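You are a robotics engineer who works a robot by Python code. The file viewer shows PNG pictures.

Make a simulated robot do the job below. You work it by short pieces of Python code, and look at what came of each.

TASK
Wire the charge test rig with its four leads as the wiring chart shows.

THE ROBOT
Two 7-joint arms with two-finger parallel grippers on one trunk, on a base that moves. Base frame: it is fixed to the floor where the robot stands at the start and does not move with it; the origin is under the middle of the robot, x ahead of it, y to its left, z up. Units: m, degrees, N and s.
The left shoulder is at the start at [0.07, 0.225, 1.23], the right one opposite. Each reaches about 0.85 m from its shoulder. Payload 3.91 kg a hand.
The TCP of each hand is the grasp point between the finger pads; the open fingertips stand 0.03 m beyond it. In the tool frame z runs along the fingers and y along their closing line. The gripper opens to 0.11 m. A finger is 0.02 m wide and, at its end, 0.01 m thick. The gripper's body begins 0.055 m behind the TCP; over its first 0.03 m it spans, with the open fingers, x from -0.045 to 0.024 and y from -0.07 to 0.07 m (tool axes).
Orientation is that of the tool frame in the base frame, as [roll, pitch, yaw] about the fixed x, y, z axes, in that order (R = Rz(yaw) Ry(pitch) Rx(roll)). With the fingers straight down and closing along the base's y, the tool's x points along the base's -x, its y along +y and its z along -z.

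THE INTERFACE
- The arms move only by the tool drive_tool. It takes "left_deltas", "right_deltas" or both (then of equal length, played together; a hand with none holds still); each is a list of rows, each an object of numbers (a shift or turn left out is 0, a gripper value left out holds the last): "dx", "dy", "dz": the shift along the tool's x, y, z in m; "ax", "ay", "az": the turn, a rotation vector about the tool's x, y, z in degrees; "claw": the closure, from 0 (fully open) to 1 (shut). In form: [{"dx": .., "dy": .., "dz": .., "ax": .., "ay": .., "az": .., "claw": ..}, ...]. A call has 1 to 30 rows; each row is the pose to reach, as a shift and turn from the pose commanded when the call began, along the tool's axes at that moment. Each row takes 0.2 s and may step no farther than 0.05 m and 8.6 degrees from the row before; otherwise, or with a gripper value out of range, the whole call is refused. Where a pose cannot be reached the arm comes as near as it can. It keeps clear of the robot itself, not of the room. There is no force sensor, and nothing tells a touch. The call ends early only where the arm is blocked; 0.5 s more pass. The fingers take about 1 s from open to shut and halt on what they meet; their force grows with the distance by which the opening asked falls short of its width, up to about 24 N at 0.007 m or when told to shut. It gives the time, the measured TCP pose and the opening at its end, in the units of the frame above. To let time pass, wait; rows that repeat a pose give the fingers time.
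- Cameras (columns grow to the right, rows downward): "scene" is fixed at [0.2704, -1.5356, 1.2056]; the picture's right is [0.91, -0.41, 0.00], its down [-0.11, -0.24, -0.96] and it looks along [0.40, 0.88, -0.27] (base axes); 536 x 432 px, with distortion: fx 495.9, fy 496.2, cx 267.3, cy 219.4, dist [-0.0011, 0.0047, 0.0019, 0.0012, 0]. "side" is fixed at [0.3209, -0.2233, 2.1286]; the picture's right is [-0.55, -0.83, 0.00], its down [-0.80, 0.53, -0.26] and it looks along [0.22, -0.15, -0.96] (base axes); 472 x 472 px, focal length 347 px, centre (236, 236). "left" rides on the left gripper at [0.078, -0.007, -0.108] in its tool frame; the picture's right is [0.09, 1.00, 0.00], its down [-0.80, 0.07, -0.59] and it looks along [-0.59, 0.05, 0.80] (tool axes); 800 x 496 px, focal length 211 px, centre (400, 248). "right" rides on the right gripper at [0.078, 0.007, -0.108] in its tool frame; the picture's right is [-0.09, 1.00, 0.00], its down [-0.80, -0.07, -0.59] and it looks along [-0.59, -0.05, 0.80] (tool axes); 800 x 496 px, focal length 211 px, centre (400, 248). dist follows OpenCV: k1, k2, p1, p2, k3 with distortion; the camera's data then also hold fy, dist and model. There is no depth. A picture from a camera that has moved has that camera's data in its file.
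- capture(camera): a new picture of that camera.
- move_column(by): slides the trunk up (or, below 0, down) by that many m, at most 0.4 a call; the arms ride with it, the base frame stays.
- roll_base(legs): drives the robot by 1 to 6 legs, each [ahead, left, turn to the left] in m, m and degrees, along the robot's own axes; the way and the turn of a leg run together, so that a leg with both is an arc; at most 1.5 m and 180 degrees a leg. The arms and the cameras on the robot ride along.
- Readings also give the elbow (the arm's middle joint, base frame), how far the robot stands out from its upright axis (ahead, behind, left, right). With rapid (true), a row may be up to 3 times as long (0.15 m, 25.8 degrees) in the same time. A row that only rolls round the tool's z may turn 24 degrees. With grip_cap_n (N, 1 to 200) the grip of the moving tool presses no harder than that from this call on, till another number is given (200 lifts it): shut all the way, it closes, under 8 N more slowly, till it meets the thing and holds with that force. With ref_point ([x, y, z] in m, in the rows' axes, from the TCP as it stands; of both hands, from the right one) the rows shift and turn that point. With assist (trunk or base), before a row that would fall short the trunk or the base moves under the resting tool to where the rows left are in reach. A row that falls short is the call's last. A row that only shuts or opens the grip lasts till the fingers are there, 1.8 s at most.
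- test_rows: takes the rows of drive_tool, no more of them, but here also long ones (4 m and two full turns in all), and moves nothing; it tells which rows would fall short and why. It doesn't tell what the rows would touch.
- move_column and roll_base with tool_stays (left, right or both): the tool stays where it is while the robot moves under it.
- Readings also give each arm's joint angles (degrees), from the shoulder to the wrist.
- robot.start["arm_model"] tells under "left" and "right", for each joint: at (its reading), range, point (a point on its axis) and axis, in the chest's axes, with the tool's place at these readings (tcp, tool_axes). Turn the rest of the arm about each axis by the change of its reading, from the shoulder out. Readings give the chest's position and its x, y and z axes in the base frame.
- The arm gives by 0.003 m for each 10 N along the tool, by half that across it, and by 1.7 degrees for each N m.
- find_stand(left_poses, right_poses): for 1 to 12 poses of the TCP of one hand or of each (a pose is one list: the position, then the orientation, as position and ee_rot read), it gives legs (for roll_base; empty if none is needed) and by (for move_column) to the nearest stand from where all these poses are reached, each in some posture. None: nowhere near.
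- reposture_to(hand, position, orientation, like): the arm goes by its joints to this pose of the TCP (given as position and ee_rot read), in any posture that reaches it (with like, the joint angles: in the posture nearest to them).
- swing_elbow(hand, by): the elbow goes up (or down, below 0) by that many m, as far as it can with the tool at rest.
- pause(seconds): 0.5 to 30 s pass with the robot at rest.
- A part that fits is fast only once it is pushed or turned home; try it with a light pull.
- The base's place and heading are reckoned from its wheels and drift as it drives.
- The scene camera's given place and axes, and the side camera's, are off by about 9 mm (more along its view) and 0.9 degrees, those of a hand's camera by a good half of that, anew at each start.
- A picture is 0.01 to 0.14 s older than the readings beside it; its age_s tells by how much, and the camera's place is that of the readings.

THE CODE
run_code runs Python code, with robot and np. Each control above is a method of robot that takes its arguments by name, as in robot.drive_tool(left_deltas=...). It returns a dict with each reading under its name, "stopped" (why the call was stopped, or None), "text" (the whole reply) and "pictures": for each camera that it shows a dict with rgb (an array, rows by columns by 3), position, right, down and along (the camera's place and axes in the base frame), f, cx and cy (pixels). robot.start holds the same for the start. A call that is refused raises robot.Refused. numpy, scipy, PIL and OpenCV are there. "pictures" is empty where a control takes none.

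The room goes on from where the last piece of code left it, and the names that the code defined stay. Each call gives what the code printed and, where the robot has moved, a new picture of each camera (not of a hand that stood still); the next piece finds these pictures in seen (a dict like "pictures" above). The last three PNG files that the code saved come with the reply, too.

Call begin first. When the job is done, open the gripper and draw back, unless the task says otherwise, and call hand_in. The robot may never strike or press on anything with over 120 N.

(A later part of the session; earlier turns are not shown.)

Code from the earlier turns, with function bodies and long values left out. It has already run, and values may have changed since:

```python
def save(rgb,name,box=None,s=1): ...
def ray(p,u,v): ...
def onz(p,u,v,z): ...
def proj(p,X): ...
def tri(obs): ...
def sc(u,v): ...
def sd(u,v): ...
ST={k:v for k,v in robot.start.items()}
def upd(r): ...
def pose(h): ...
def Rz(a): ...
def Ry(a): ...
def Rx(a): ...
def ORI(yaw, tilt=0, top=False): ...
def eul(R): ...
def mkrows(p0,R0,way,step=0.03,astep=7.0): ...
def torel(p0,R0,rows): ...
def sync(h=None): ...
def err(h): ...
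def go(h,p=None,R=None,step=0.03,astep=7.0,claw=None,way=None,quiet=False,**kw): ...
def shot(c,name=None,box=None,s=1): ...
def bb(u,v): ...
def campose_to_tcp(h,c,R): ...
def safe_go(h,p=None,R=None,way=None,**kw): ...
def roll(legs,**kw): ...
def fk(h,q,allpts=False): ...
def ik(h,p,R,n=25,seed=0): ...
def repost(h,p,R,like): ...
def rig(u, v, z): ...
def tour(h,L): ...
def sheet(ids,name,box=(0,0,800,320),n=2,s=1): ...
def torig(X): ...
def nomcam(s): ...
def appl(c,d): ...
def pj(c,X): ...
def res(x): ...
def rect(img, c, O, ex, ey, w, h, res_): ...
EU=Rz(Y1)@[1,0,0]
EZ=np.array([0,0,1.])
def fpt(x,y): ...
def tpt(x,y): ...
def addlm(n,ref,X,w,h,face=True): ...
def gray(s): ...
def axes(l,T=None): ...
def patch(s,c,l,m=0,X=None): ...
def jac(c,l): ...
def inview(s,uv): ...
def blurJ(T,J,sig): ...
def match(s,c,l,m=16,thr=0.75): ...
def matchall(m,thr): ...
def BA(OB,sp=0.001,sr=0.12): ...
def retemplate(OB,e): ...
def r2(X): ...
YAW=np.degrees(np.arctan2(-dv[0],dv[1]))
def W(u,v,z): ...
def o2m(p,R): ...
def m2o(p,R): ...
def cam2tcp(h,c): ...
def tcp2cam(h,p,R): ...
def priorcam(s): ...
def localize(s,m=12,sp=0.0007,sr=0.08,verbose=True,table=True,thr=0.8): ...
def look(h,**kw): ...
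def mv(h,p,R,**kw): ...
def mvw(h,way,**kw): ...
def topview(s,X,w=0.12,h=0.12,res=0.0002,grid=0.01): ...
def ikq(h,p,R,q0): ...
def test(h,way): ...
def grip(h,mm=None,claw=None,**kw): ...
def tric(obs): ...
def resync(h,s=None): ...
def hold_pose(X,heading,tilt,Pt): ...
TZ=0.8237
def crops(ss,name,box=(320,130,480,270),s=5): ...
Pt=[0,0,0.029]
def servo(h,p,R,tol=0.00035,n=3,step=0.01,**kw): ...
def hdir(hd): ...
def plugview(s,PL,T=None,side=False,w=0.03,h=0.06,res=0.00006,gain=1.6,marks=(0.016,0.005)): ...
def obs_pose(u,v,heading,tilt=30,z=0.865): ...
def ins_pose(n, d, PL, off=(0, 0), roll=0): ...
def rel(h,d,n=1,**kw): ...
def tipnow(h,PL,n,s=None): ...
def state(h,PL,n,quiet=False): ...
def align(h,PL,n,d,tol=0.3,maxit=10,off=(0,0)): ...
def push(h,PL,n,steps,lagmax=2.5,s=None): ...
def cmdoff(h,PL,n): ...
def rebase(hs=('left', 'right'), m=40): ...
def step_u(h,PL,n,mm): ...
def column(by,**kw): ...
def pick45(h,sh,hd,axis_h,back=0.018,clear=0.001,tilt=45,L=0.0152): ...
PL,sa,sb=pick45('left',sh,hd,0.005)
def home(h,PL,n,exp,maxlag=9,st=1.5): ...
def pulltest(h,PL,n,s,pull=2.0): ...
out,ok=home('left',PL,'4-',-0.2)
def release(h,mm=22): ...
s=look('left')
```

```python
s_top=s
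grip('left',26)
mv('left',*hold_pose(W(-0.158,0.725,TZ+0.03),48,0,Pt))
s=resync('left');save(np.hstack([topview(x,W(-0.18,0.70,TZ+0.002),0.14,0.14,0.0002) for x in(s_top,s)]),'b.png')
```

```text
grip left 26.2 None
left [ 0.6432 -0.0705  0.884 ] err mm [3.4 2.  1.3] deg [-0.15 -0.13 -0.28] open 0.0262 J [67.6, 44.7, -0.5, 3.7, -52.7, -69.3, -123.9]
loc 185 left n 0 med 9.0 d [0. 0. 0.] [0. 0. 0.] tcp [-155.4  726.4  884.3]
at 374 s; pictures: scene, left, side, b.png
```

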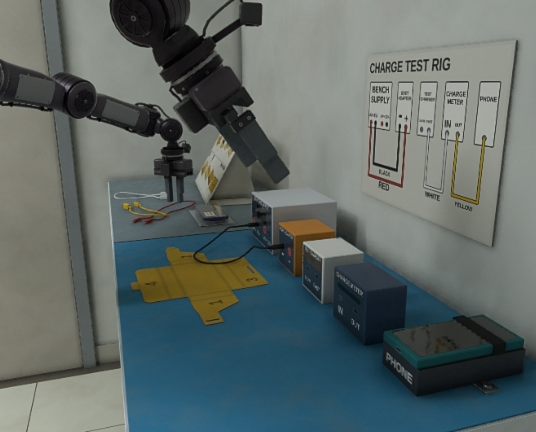

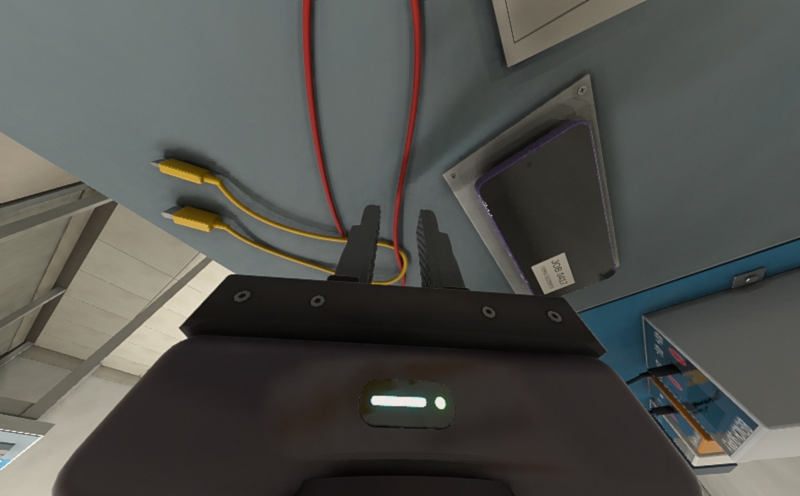

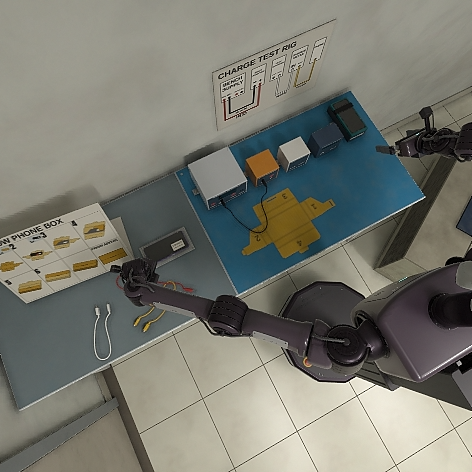

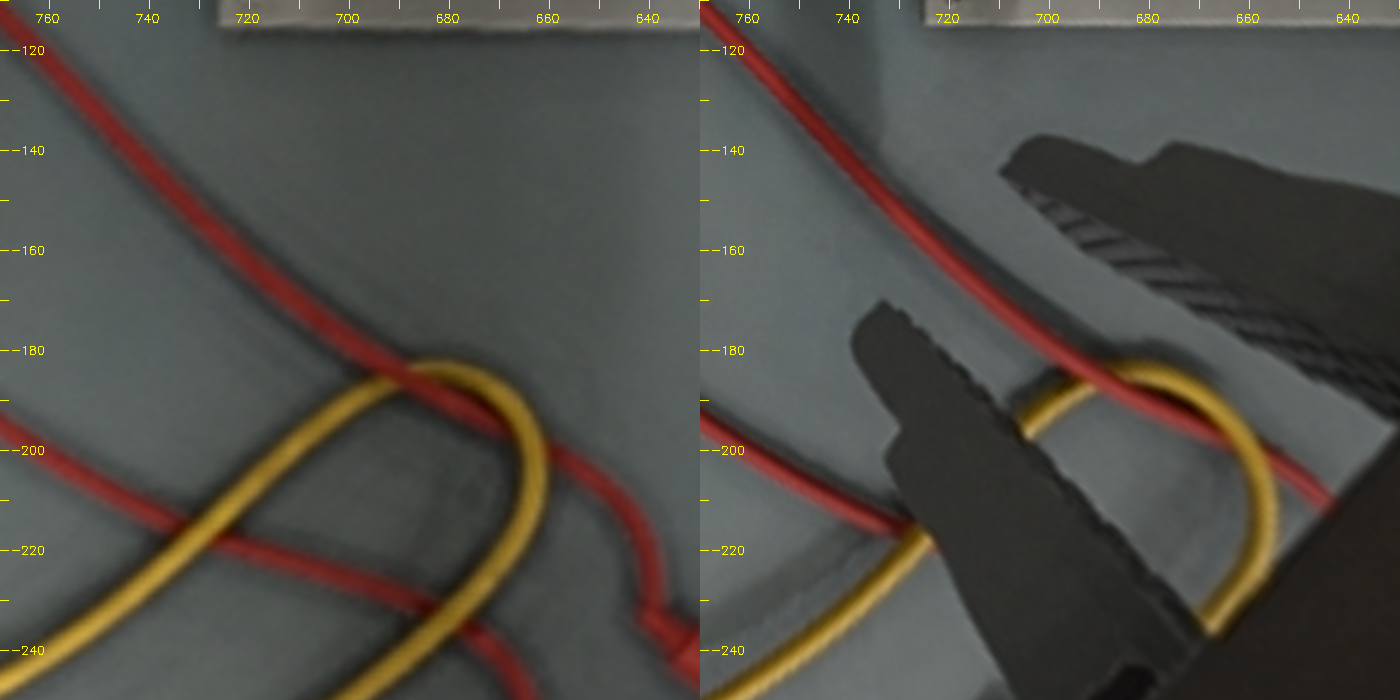

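```python
mv('left',*hold_pose(W(-0.19,0.70,TZ+0.08),48,0,Pt))
r=roll([[-0.03,0.33,0]],tool_stays='left');print(ST['left_joint angles'],ST['left_elbow'])
rebase(('right',));rebase(('right',),m=12)
```

```text
left [ 0.6055 -0.0962  0.9313] err mm [ 0.6 -2.9 -1.4] deg [ 0.22  0.05 -0.28] open 0.0262 J [40.7, 25.8, 45.4, 58.4, -45.7, -109.0, -137.8]
None [0.0407, -0.4927, -6.8] [0.6044, -0.094, 0.9331] [0.5092, -0.8513, 1.1289]
[30.1, 8.7, 35.1, 84.3, -24.9, -115.7, -144.4] [0.3037, -0.2405, 0.9958]
loc 186 right n 0 med 9.0 d [0. 0. 0.] [0. 0. 0.] tcp [-188.8  -64.5 1128.8]
no fix
loc 187 right n 0 med 9.0 d [0. 0. 0.] [0. 0. 0.] tcp [-188.8  -64.5 1128.8]
no fix
at 379 s; pictures: scene, right, left, side
```

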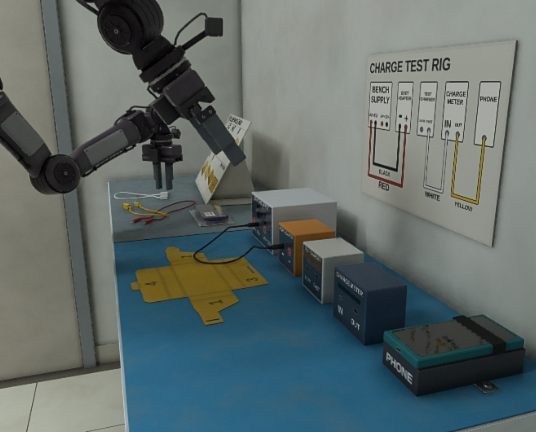

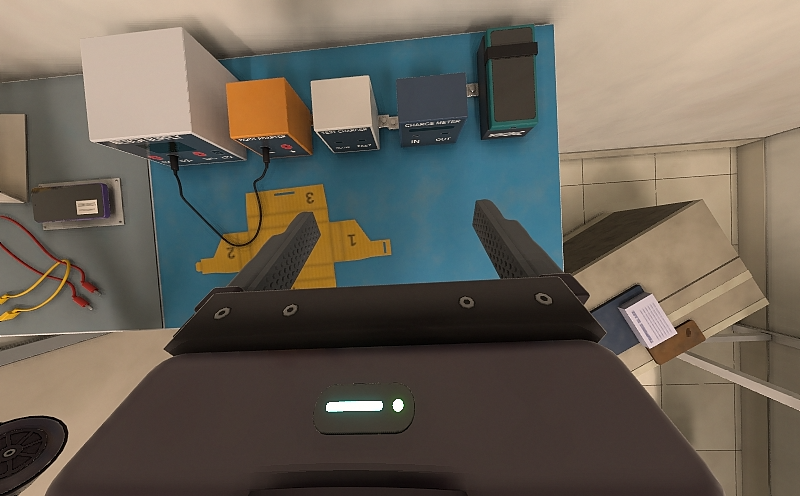

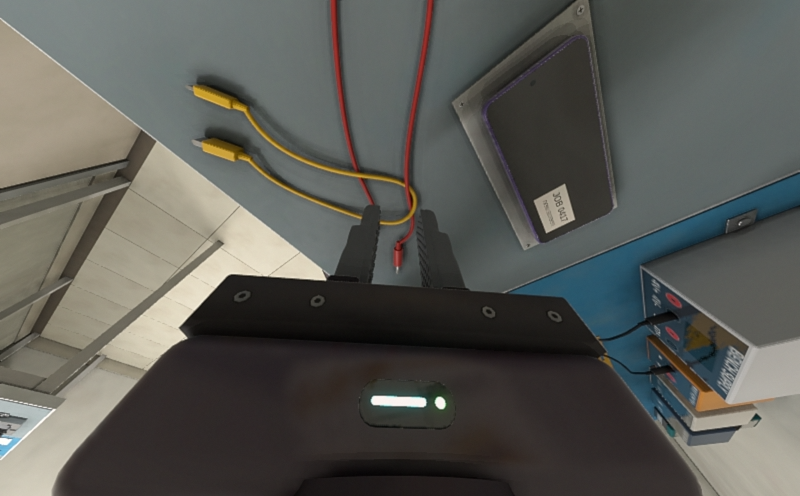

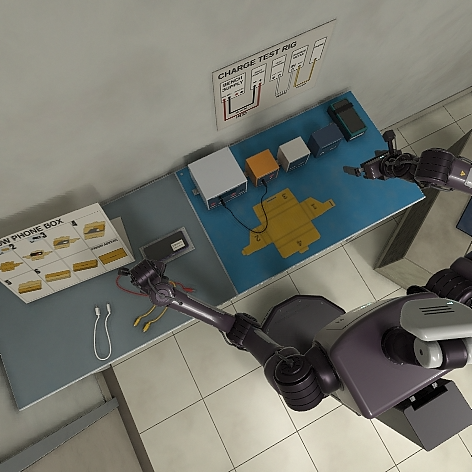

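```python
r=upd(robot.swing_elbow(hand='left',by=0.3));sync('left');print(r['stopped'],ST['left_elbow'],ST['left_joint angles'],ST['left_position'])
```

```text
None [0.3037, -0.2405, 0.9958] [30.1, 8.7, 35.1, 84.3, -24.9, -115.7, -144.4] [0.6045, -0.094, 0.9328]
at 380 s; pictures: scene, side
```

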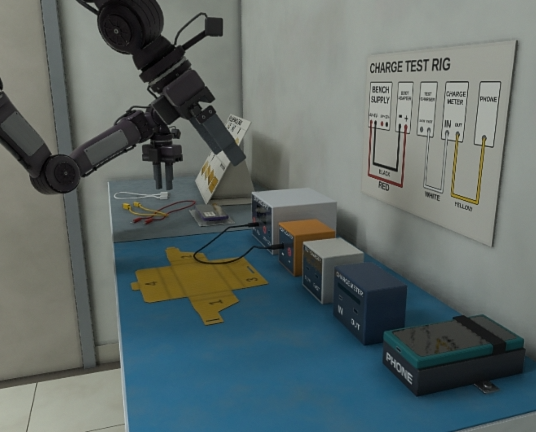

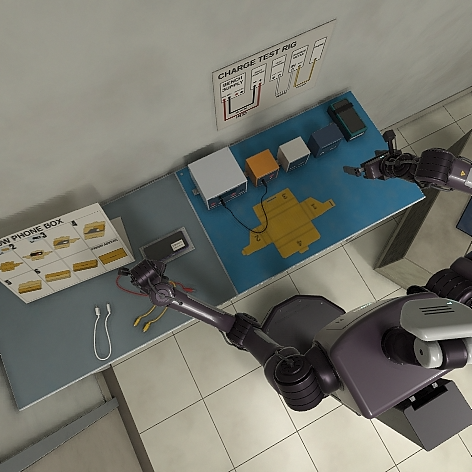

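```python
column(0.15)
roll([[-0.15,0,0]])
tgt=m2o(W(-0.42,0.60,1.15),ORI(YAW,30,True))
sol=ik('left',*tgt,n=15)
for c,q in sol: print(round(c,2),q.round(0),fk('left',q,True)[3])
```

```text
column None [0.0434, -0.4924, 1.3916]
None [-0.1099, -0.4755, -7.2] [0.4546, -0.0762, 1.0829] [0.3563, -0.8338, 1.2789]
0.15 [ 14. 103. -24. 129. -50. -13. -57.] [0.0243 0.034  1.457 ]
0.16 [ 26.  99. -34. 129. -54. -15. -58.] [0.0208 0.0387 1.4331]
0.17 [  1. 114. -17. 130. -39. -10. -52.] [0.0364 0.0145 1.5113]
0.33 [-30.  80.  33. 127. -70. -21. -64.] [0.0157 0.0385 1.349 ]
0.65 [   3.   -1.   21.  130.   31. -107.  131.] [ 0.0175 -0.2608  1.0946]
0.73 [137. -11. 137. 130.  45. -12. -17.] [ 0.1928 -0.325   1.5996]
at 384 s; pictures: scene, right, left, side
```

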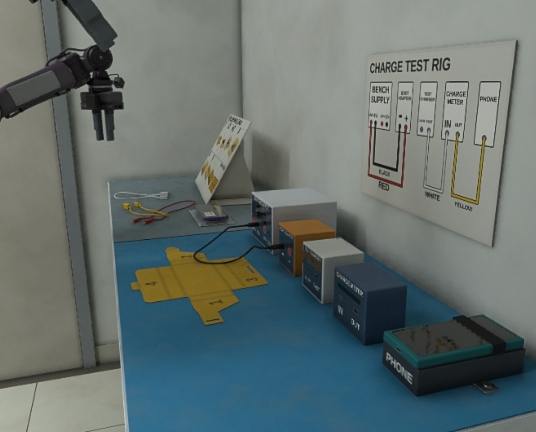

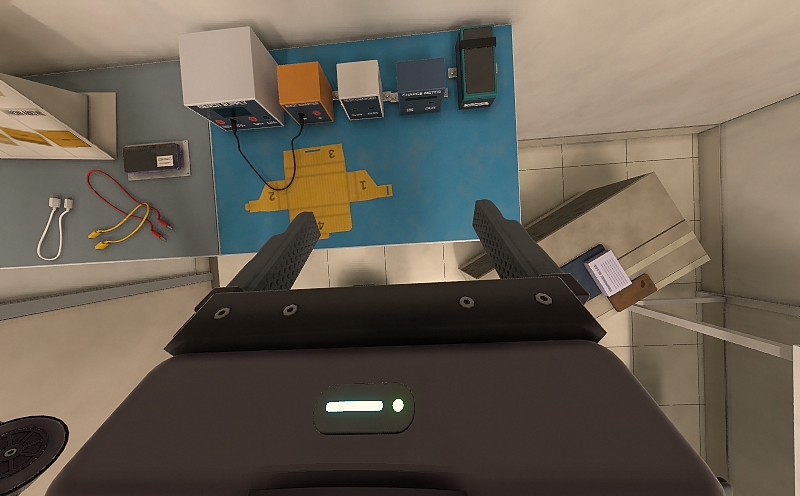

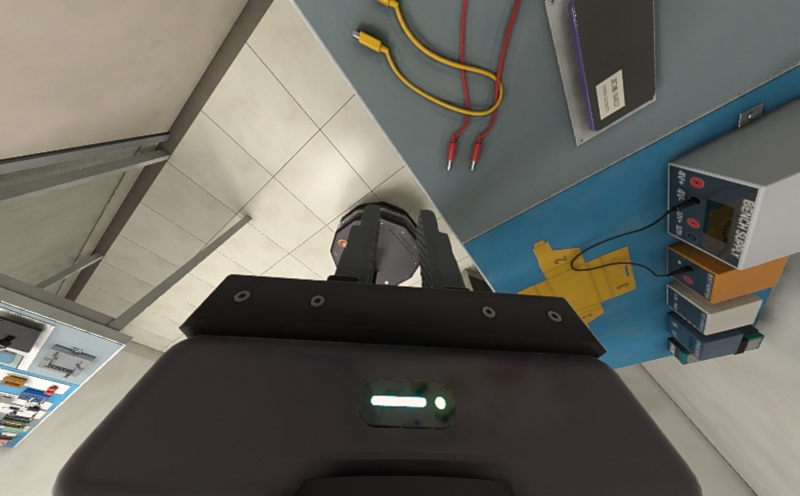

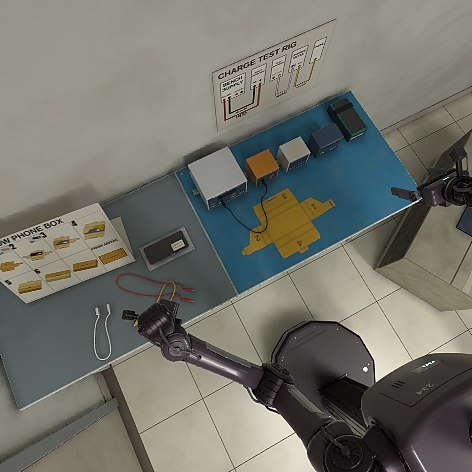

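```python
repost('left',*m2o(W(-0.36,0.52,1.17),ORI(YAW,30,True)),[105,70,-110,110,-65,-5,-55]);print(ST['left_elbow'])
roll([[0.14,0.24,0]]);column(-0.17)
mv('right',*hold_pose(W(-0.14,0.22,TZ+0.13),0,45,Pt))
rebase(('right',));rebase(('right',),m=12)
print(r2(o2m(np.array(ST['chest position']),np.eye(3))[0]))
```

```text
None [0.4131, -0.2519, 1.1691] [179.8, -29.7, -7.2] [102.8, 73.4, -101.2, 123.1, -68.6, -18.8, -43.4]
[0.1241, 0.0081, 1.4103]
None [0.0555, -0.2498, -7.2] [0.5843, -0.0277, 1.1687] [0.5268, -0.6113, 1.2788]
column None [0.06, -0.2505, 1.2206]
right [ 0.574  -0.5744  0.9742] err mm [ 0.8 -1.3 -0. ] deg [-0.01  0.5   0.15] open 0.1097 J [112.1, 63.9, -125.8, 119.0, -40.3, -32.9, -47.5]
loc 188 right n 25 med 0.05 d [ 2.2  1.8 -0.5] [-0.06 -0.02 -0.19] tcp [-161.2  216.9  974.9]
rebase yaw 0.19 shift at rig [-1.4 -1.3  0. ]
loc 189 right n 25 med 0.05 d [-0.  -0.  -0.2] [-0.05  0.01  0.  ] tcp [-161.2  216.9  974.9]
rebase yaw -0.0 shift at rig [-0.  0.  0.]
[-711.0652  472.054  1221.7   ]
at 396 s; pictures: scene, right, left, side
```

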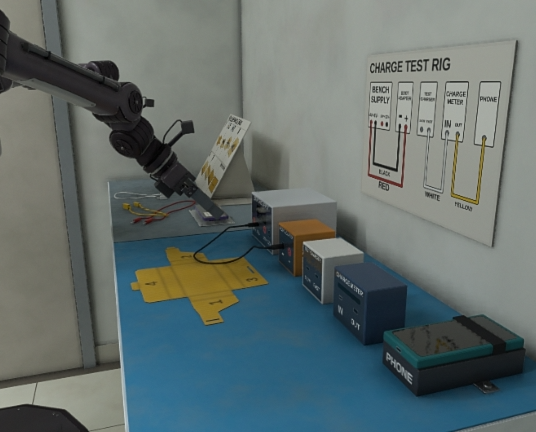

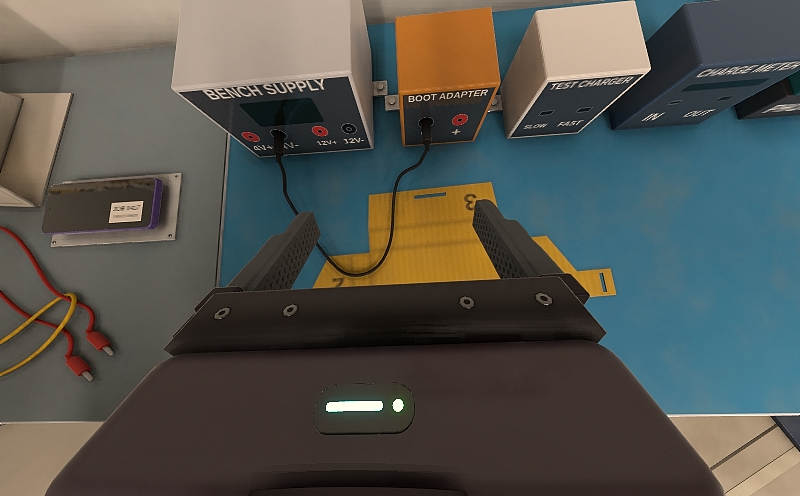

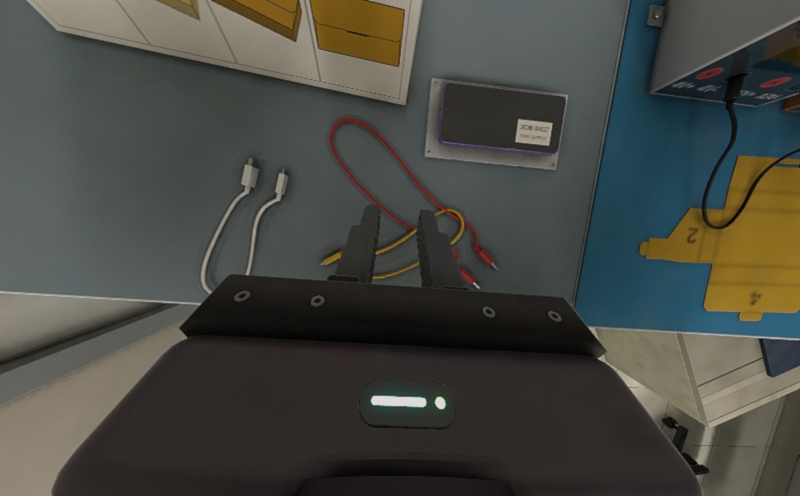

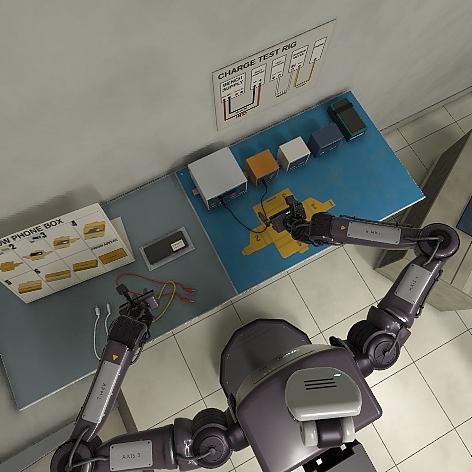

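```python
mv('left',*hold_pose(W(-0.157,0.726,TZ+0.02),48,0,Pt));s=resync('left')
save(topview(s,W(-0.18,0.70,TZ+0.002),0.14,0.14,0.0002),'a.png')
mv('left',*hold_pose(W(-0.157,0.726,TZ+0.0008),48,0,Pt),step=0.007)
grip('left',claw=1)
mvw('left',[hold_pose(W(-0.15,0.735,TZ+0.02),48,0,Pt),hold_pose(W(-0.135,0.76,TZ+0.06),48,0,Pt)],step=0.008)
s=look('left');print(ST['left_opening'])
```

```text
left [ 0.6456 -0.0714  0.8712] err mm [ 0.8 -1.3 -1.5] deg [-0.07  0.08 -0.09] open 0.0262 J [91.9, 37.9, -108.3, 75.2, -73.5, 5.8, -4.1]
loc 190 left n 0 med 9.0 d [0. 0. 0.] [0. 0. 0.] tcp [-156.3  725.   871.1]
left [ 0.6452 -0.0685  0.8547] err mm [0.4 1.6 1.2] deg [-0.14  0.01 -0.09] open 0.0262 J [90.2, 37.8, -108.7, 74.6, -71.8, 4.9, -4.6]
grip left 3.4 None
left [ 0.671  -0.0395  0.9141] err mm [-0.1 -0.2  1.4] deg [-0.06  0.08 -0.19] open 0.0034 J [100.5, 37.1, -116.4, 70.7, -73.6, 14.4, -8.4]
loc 191 left n 0 med 9.0 d [0. 0. 0.] [0. 0. 0.] tcp [-135.   760.7  914.2]
0.0034
at 405 s; pictures: scene, left, side, a.png
```

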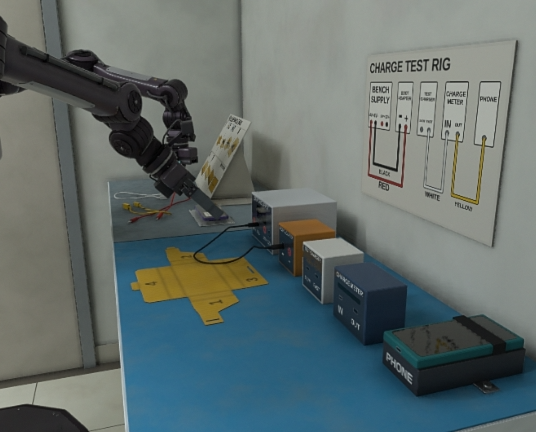

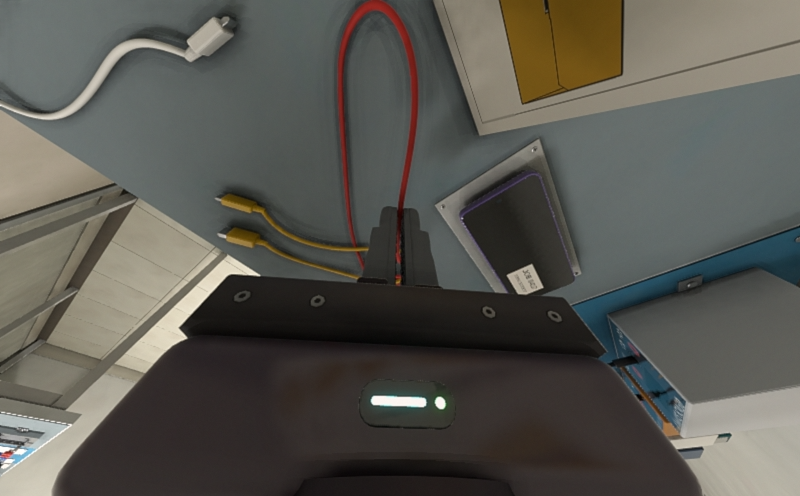

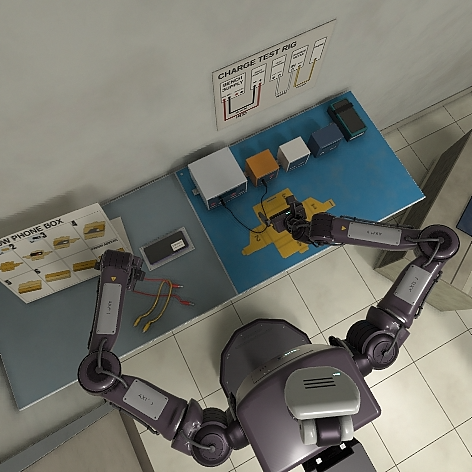

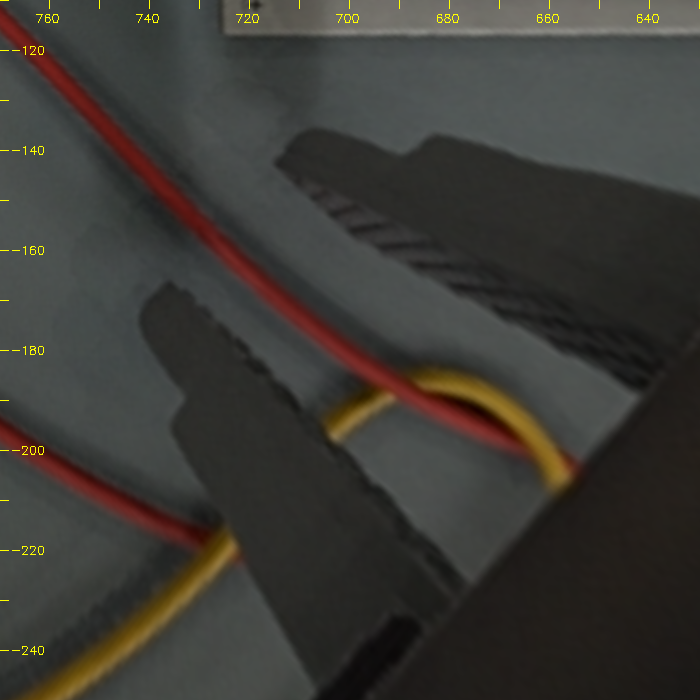

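```python
mv('right',*hold_pose(W(-0.23,0.55,TZ+0.10),70,50,Pt))
s=look('right');save(s['rgb'],'a.png',(200,0,600,280),3.5)
```

```text
right [ 0.5367 -0.2548  0.9418] err mm [-2.6  0.  -0.5] deg [-0.15  0.15  0.19] open 0.1097 J [97.4, 34.5, -118.9, 111.0, -14.9, -5.1, -89.7]
loc 192 right n 0 med 9.0 d [0. 0. 0.] [0. 0. 0.] tcp [-240.4  528.8  942.6]
at 407 s; pictures: scene, right, side, a.png
```

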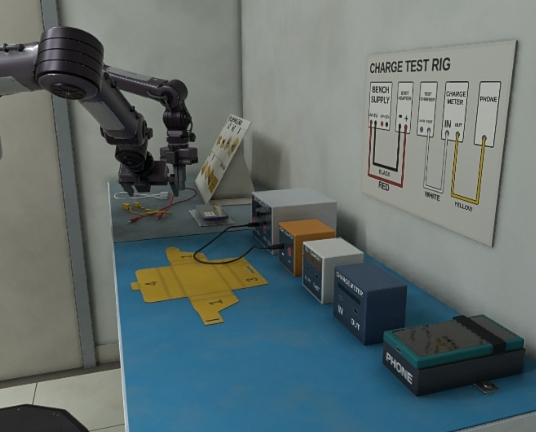

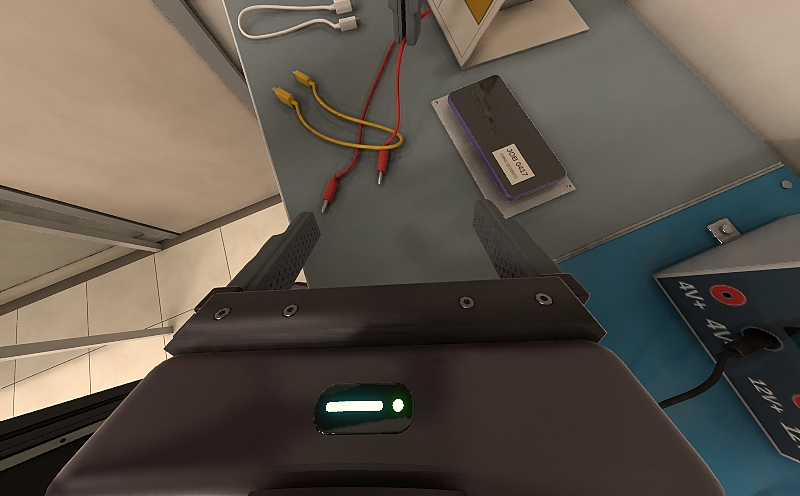

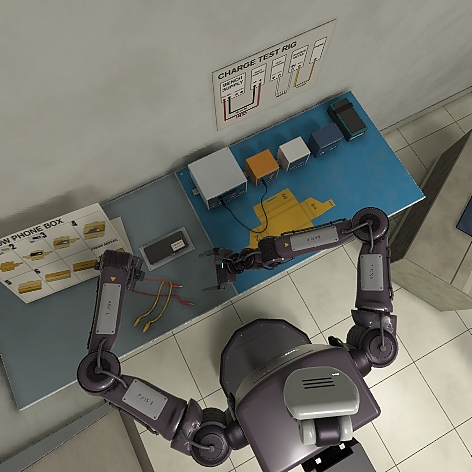

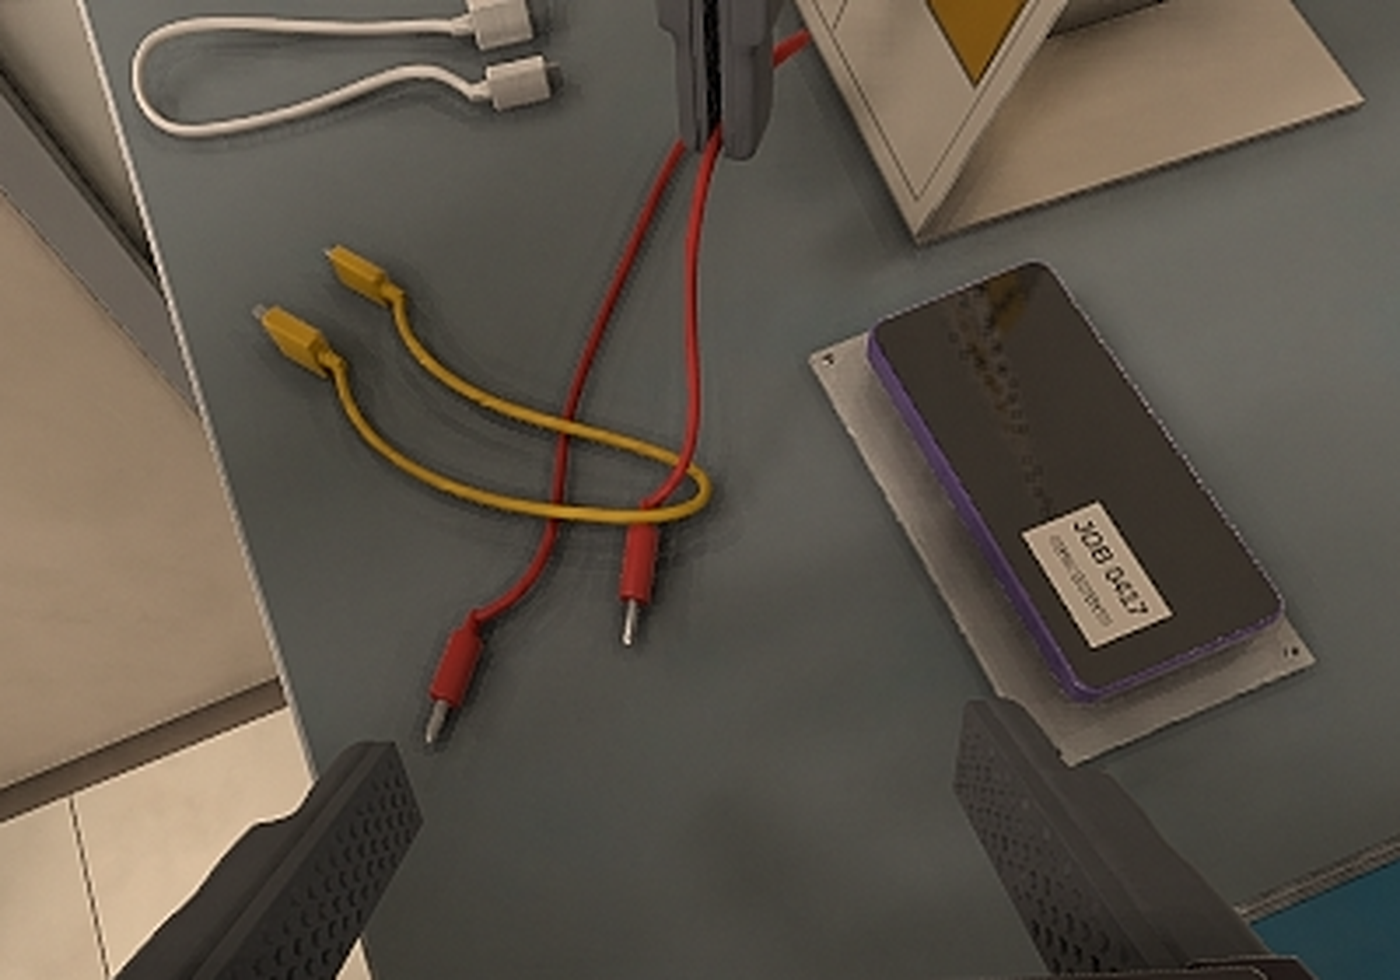

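```python
mvw('left',[hold_pose(W(-0.155,0.74,TZ+0.11),48,0,Pt),hold_pose(W(-0.17,0.725,TZ+0.17),48,0,Pt)],step=0.008)
s=look('right');save(s['rgb'],'a.png',(200,0,600,280),3.5)
```

```text
left [ 0.6328 -0.067   1.0232] err mm [1.  2.4 0.5] deg [-0.14  0.01 -0.09] open 0.0034 J [122.4, 36.6, -126.6, 86.4, -75.6, 26.4, 2.7]
loc 193 right n 0 med 9.0 d [0. 0. 0.] [0. 0. 0.] tcp [-240.   528.5  942.3]
at 412 s; pictures: scene, left, side, a.png
```

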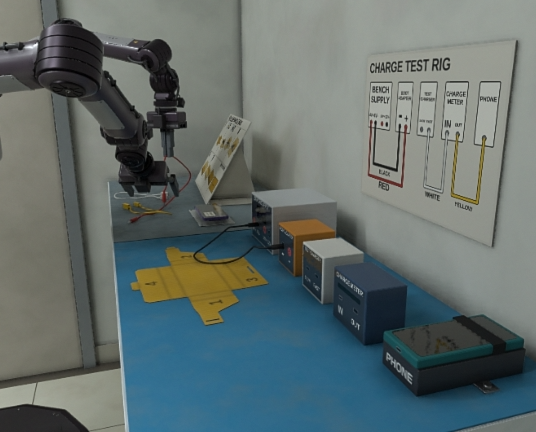

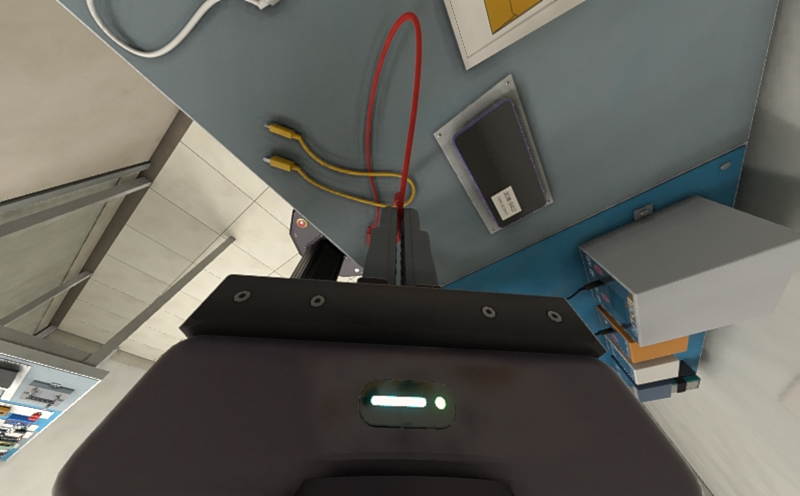

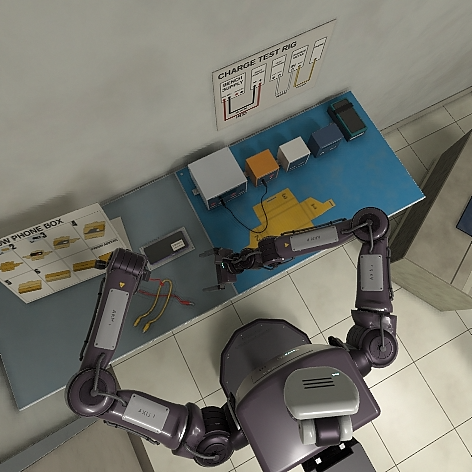

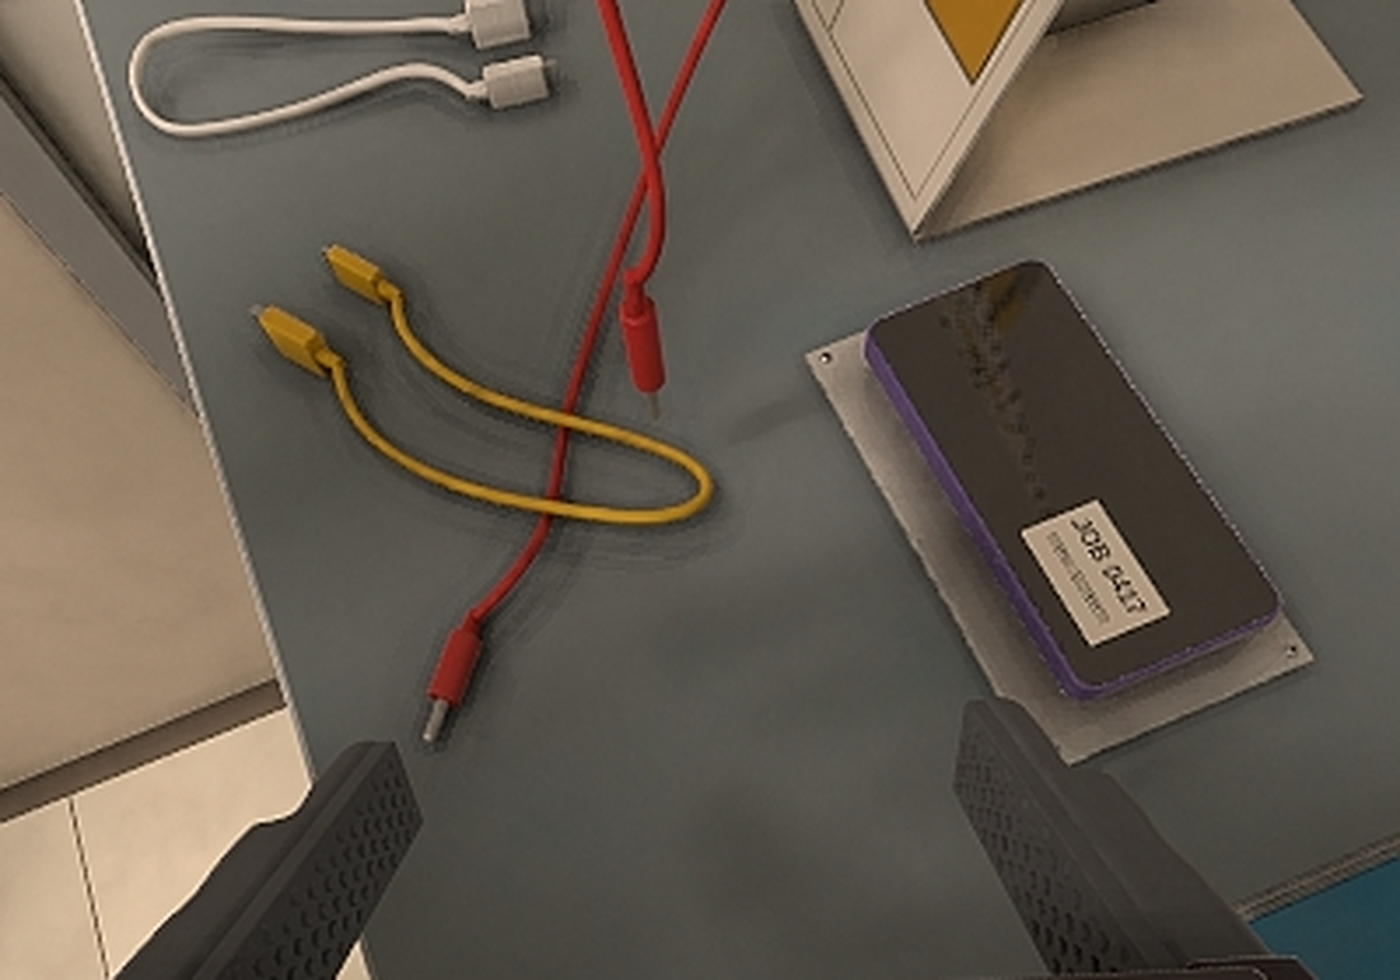

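```python
mv('right',*hold_pose(W(-0.25,0.50,TZ+0.16),70,55,Pt))
mvw('left',[hold_pose(W(-0.14,0.77,TZ+0.25),30,20,Pt),hold_pose(W(-0.14,0.79,TZ+0.35),10,45,Pt)],step=0.01)
s=look('right');save(s['rgb'],'a.png',(200,0,600,280),3.5)
```

```text
right [ 0.5127 -0.3031  0.9996] err mm [ 0.5  0.1 -0.7] deg [0.04 0.3  0.42] open 0.1097 J [104.4, 49.8, -119.6, 122.1, -14.5, -0.4, -91.9]
left [ 0.6501 -0.0094  1.194 ] err mm [ 0.6  0.4 -0.2] deg [0.06 0.3  0.08] open 0.0033 J [148.5, 60.3, -124.8, 113.0, -72.0, -6.9, -32.2]
loc 194 right n 3 med 0.04 d [0.4 0.  0.4] [-0.    0.03 -0.  ] tcp [-258.1  478.6  999.1]
at 422 s; pictures: scene, right, left, side, a.png
```

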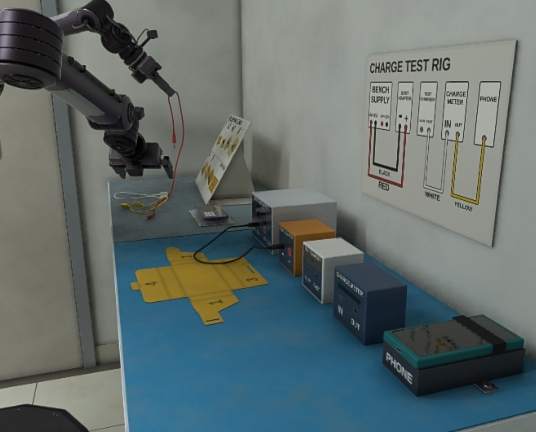

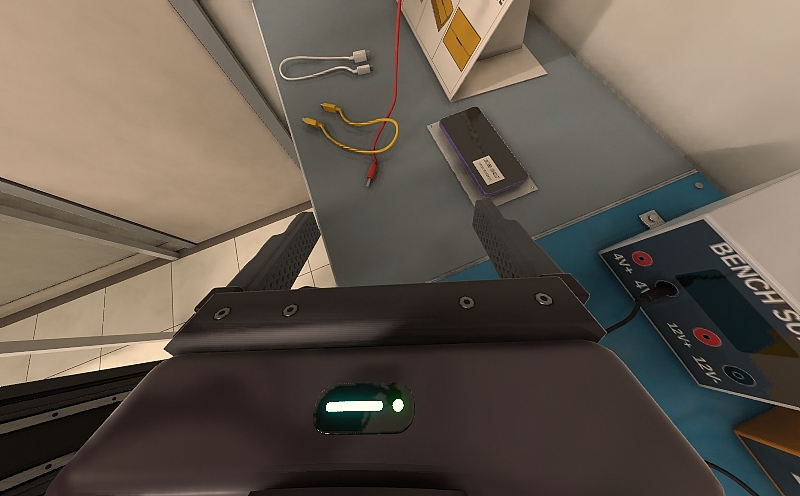

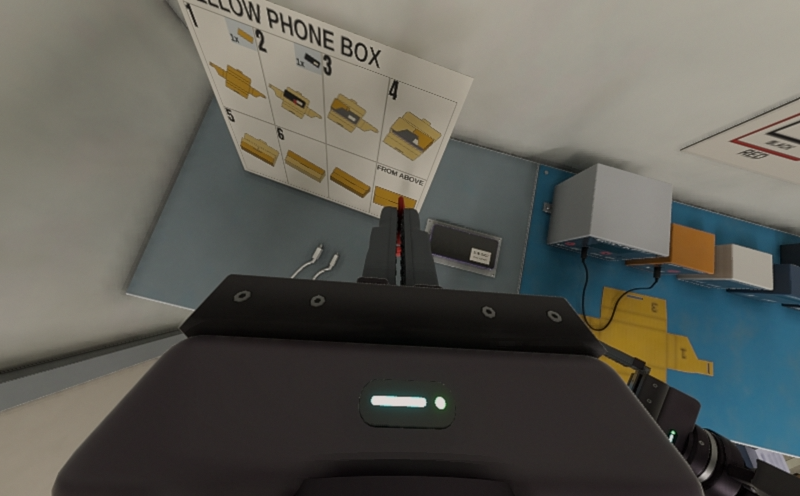

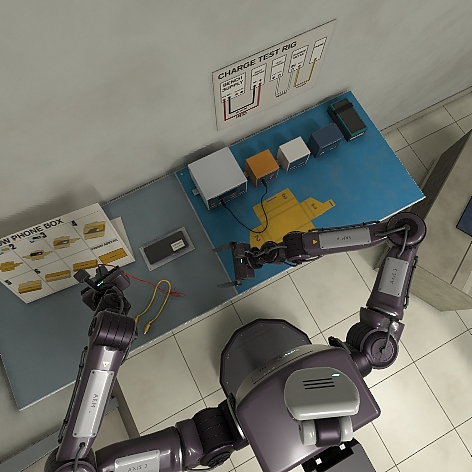

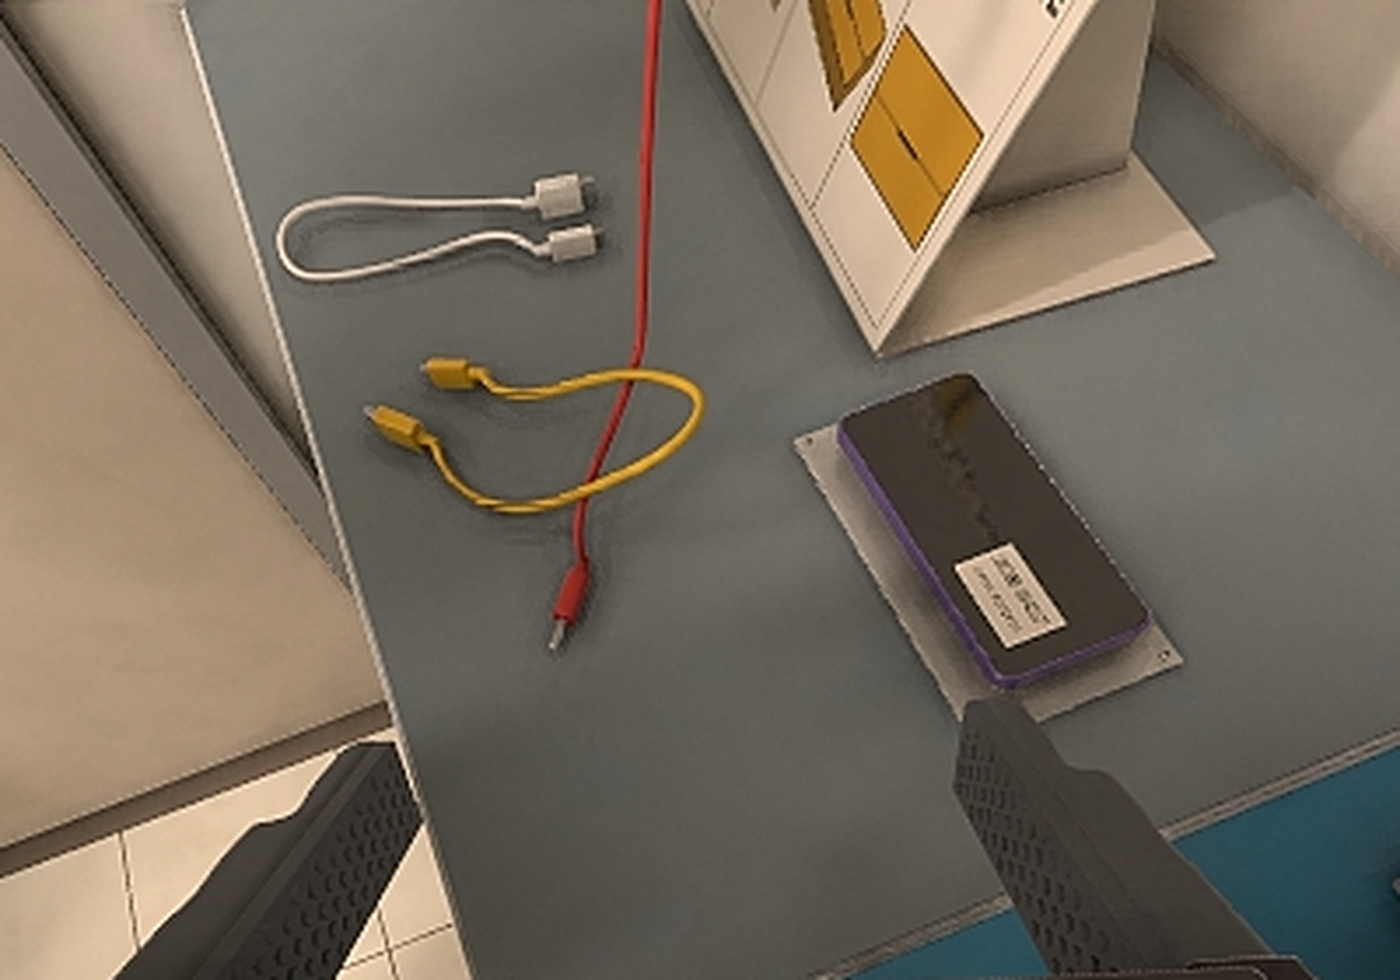

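```python
mv('right',*hold_pose(W(-0.27,0.36,TZ+0.14),65,65,Pt))
mvw('left',[hold_pose(W(-0.12,0.72,TZ+0.335),10,45,Pt),hold_pose(W(-0.11,0.62,TZ+0.335),10,45,Pt)],step=0.01)
s=look('right');save(s['rgb'],'a.png',(250,0,550,220),4.5)
```

```text
right [ 0.4699 -0.4415  0.9757] err mm [-1.1 -1.  -0.3] deg [0.05 0.27 0.06] open 0.1097 J [98.6, 82.7, -126.1, 126.9, -8.1, 14.4, -114.6]
left [ 0.6555 -0.1813  1.1816] err mm [-1.6  1.   2.4] deg [-0.    0.1  -0.19] open 0.0033 J [137.5, 30.2, -117.2, 105.6, -71.2, -6.2, -8.4]
loc 195 right n 11 med 0.06 d [0.4 0.  0.4] [0.08 0.02 0.15] tcp [-281.2  334.9  975.2]
at 434 s; pictures: scene, right, left, side, a.png
```

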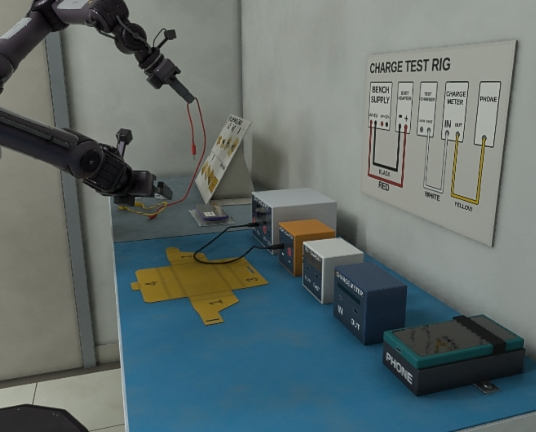

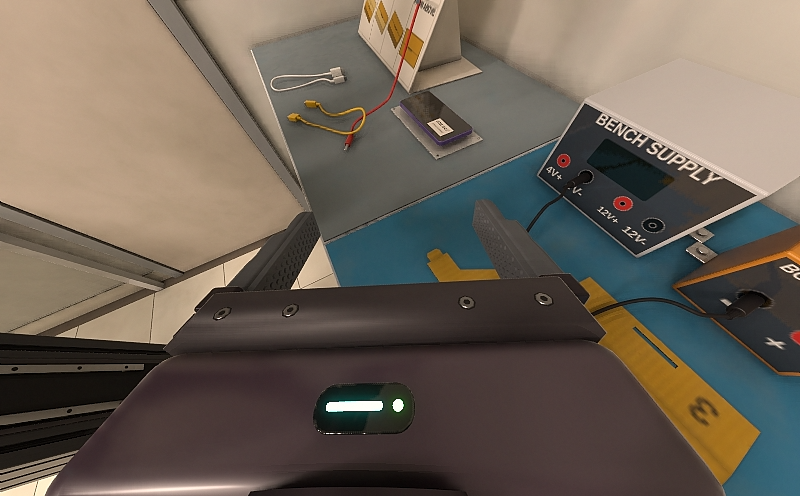

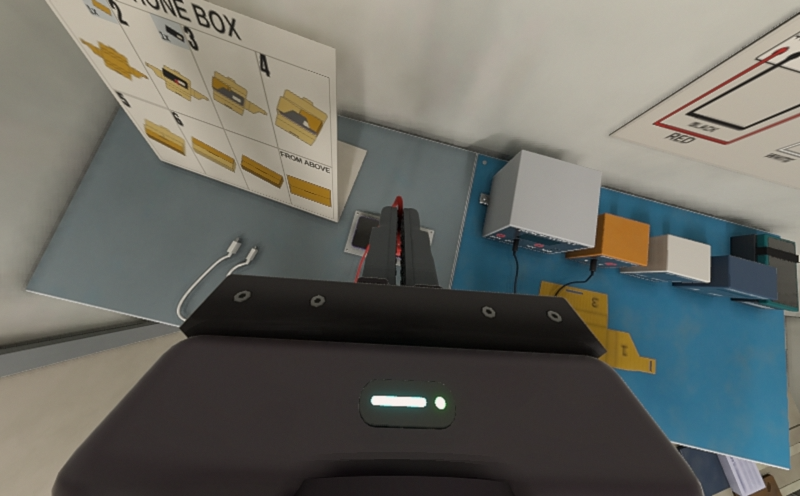

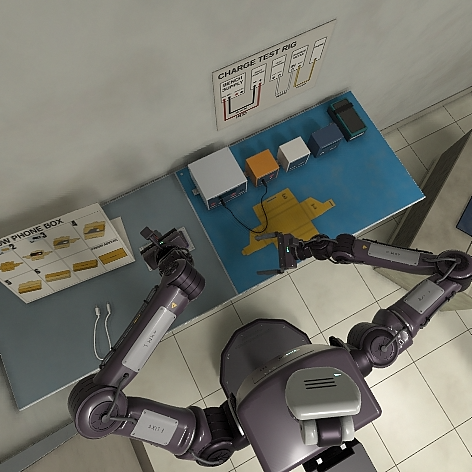

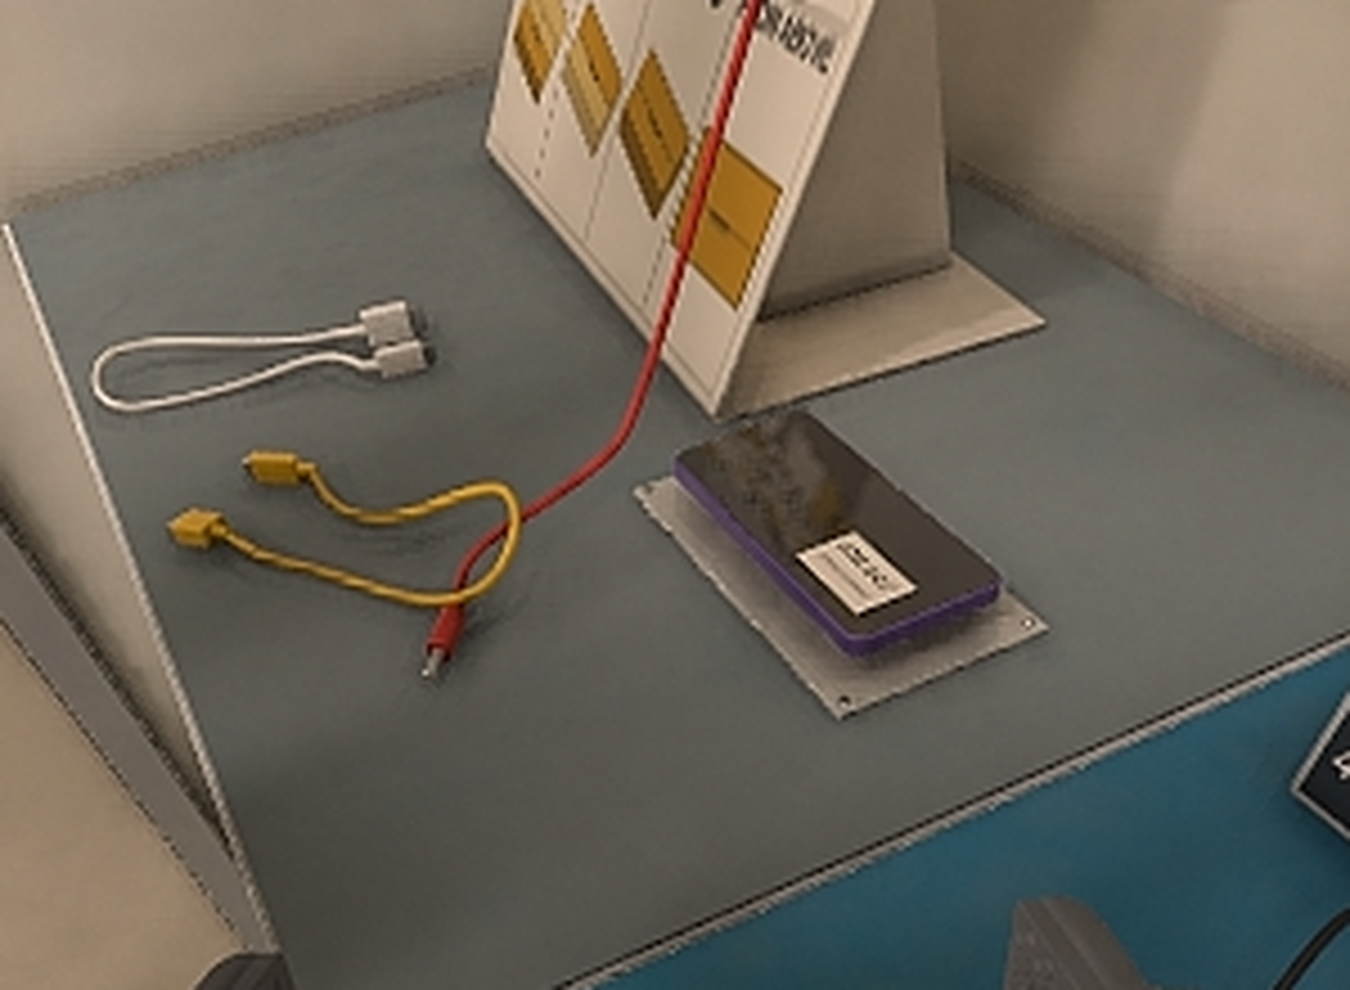

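```python
mv('right',*hold_pose(W(-0.27,0.24,TZ+0.14),60,65,Pt))
mvw('left',[hold_pose(W(-0.12,0.52,TZ+0.35),10,45,Pt),hold_pose(W(-0.14,0.47,TZ+0.38),10,45,Pt)],step=0.01)
s=look('right');save(s['rgb'],'a.png',(250,0,550,220),4.5)
```

```text
right [ 0.4528 -0.5572  0.9758] err mm [-0.7  0.9 -0.2] deg [-0.06  0.42  0.25] open 0.1097 J [97.4, 99.7, -120.1, 121.0, -19.3, 28.9, -122.3]
left [ 0.6054 -0.327   1.2251] err mm [-2.4  0.1  0.9] deg [ 0.07  0.1  -0.12] open 0.0033 J [146.7, 2.6, -116.4, 93.1, -70.7, 10.6, 5.9]
loc 196 right n 21 med 0.07 d [0.2 0.3 0. ] [-0.09 -0.    0.02] tcp [-283.9  216.6  974.9]
at 444 s; pictures: scene, right, left, side, a.png
```

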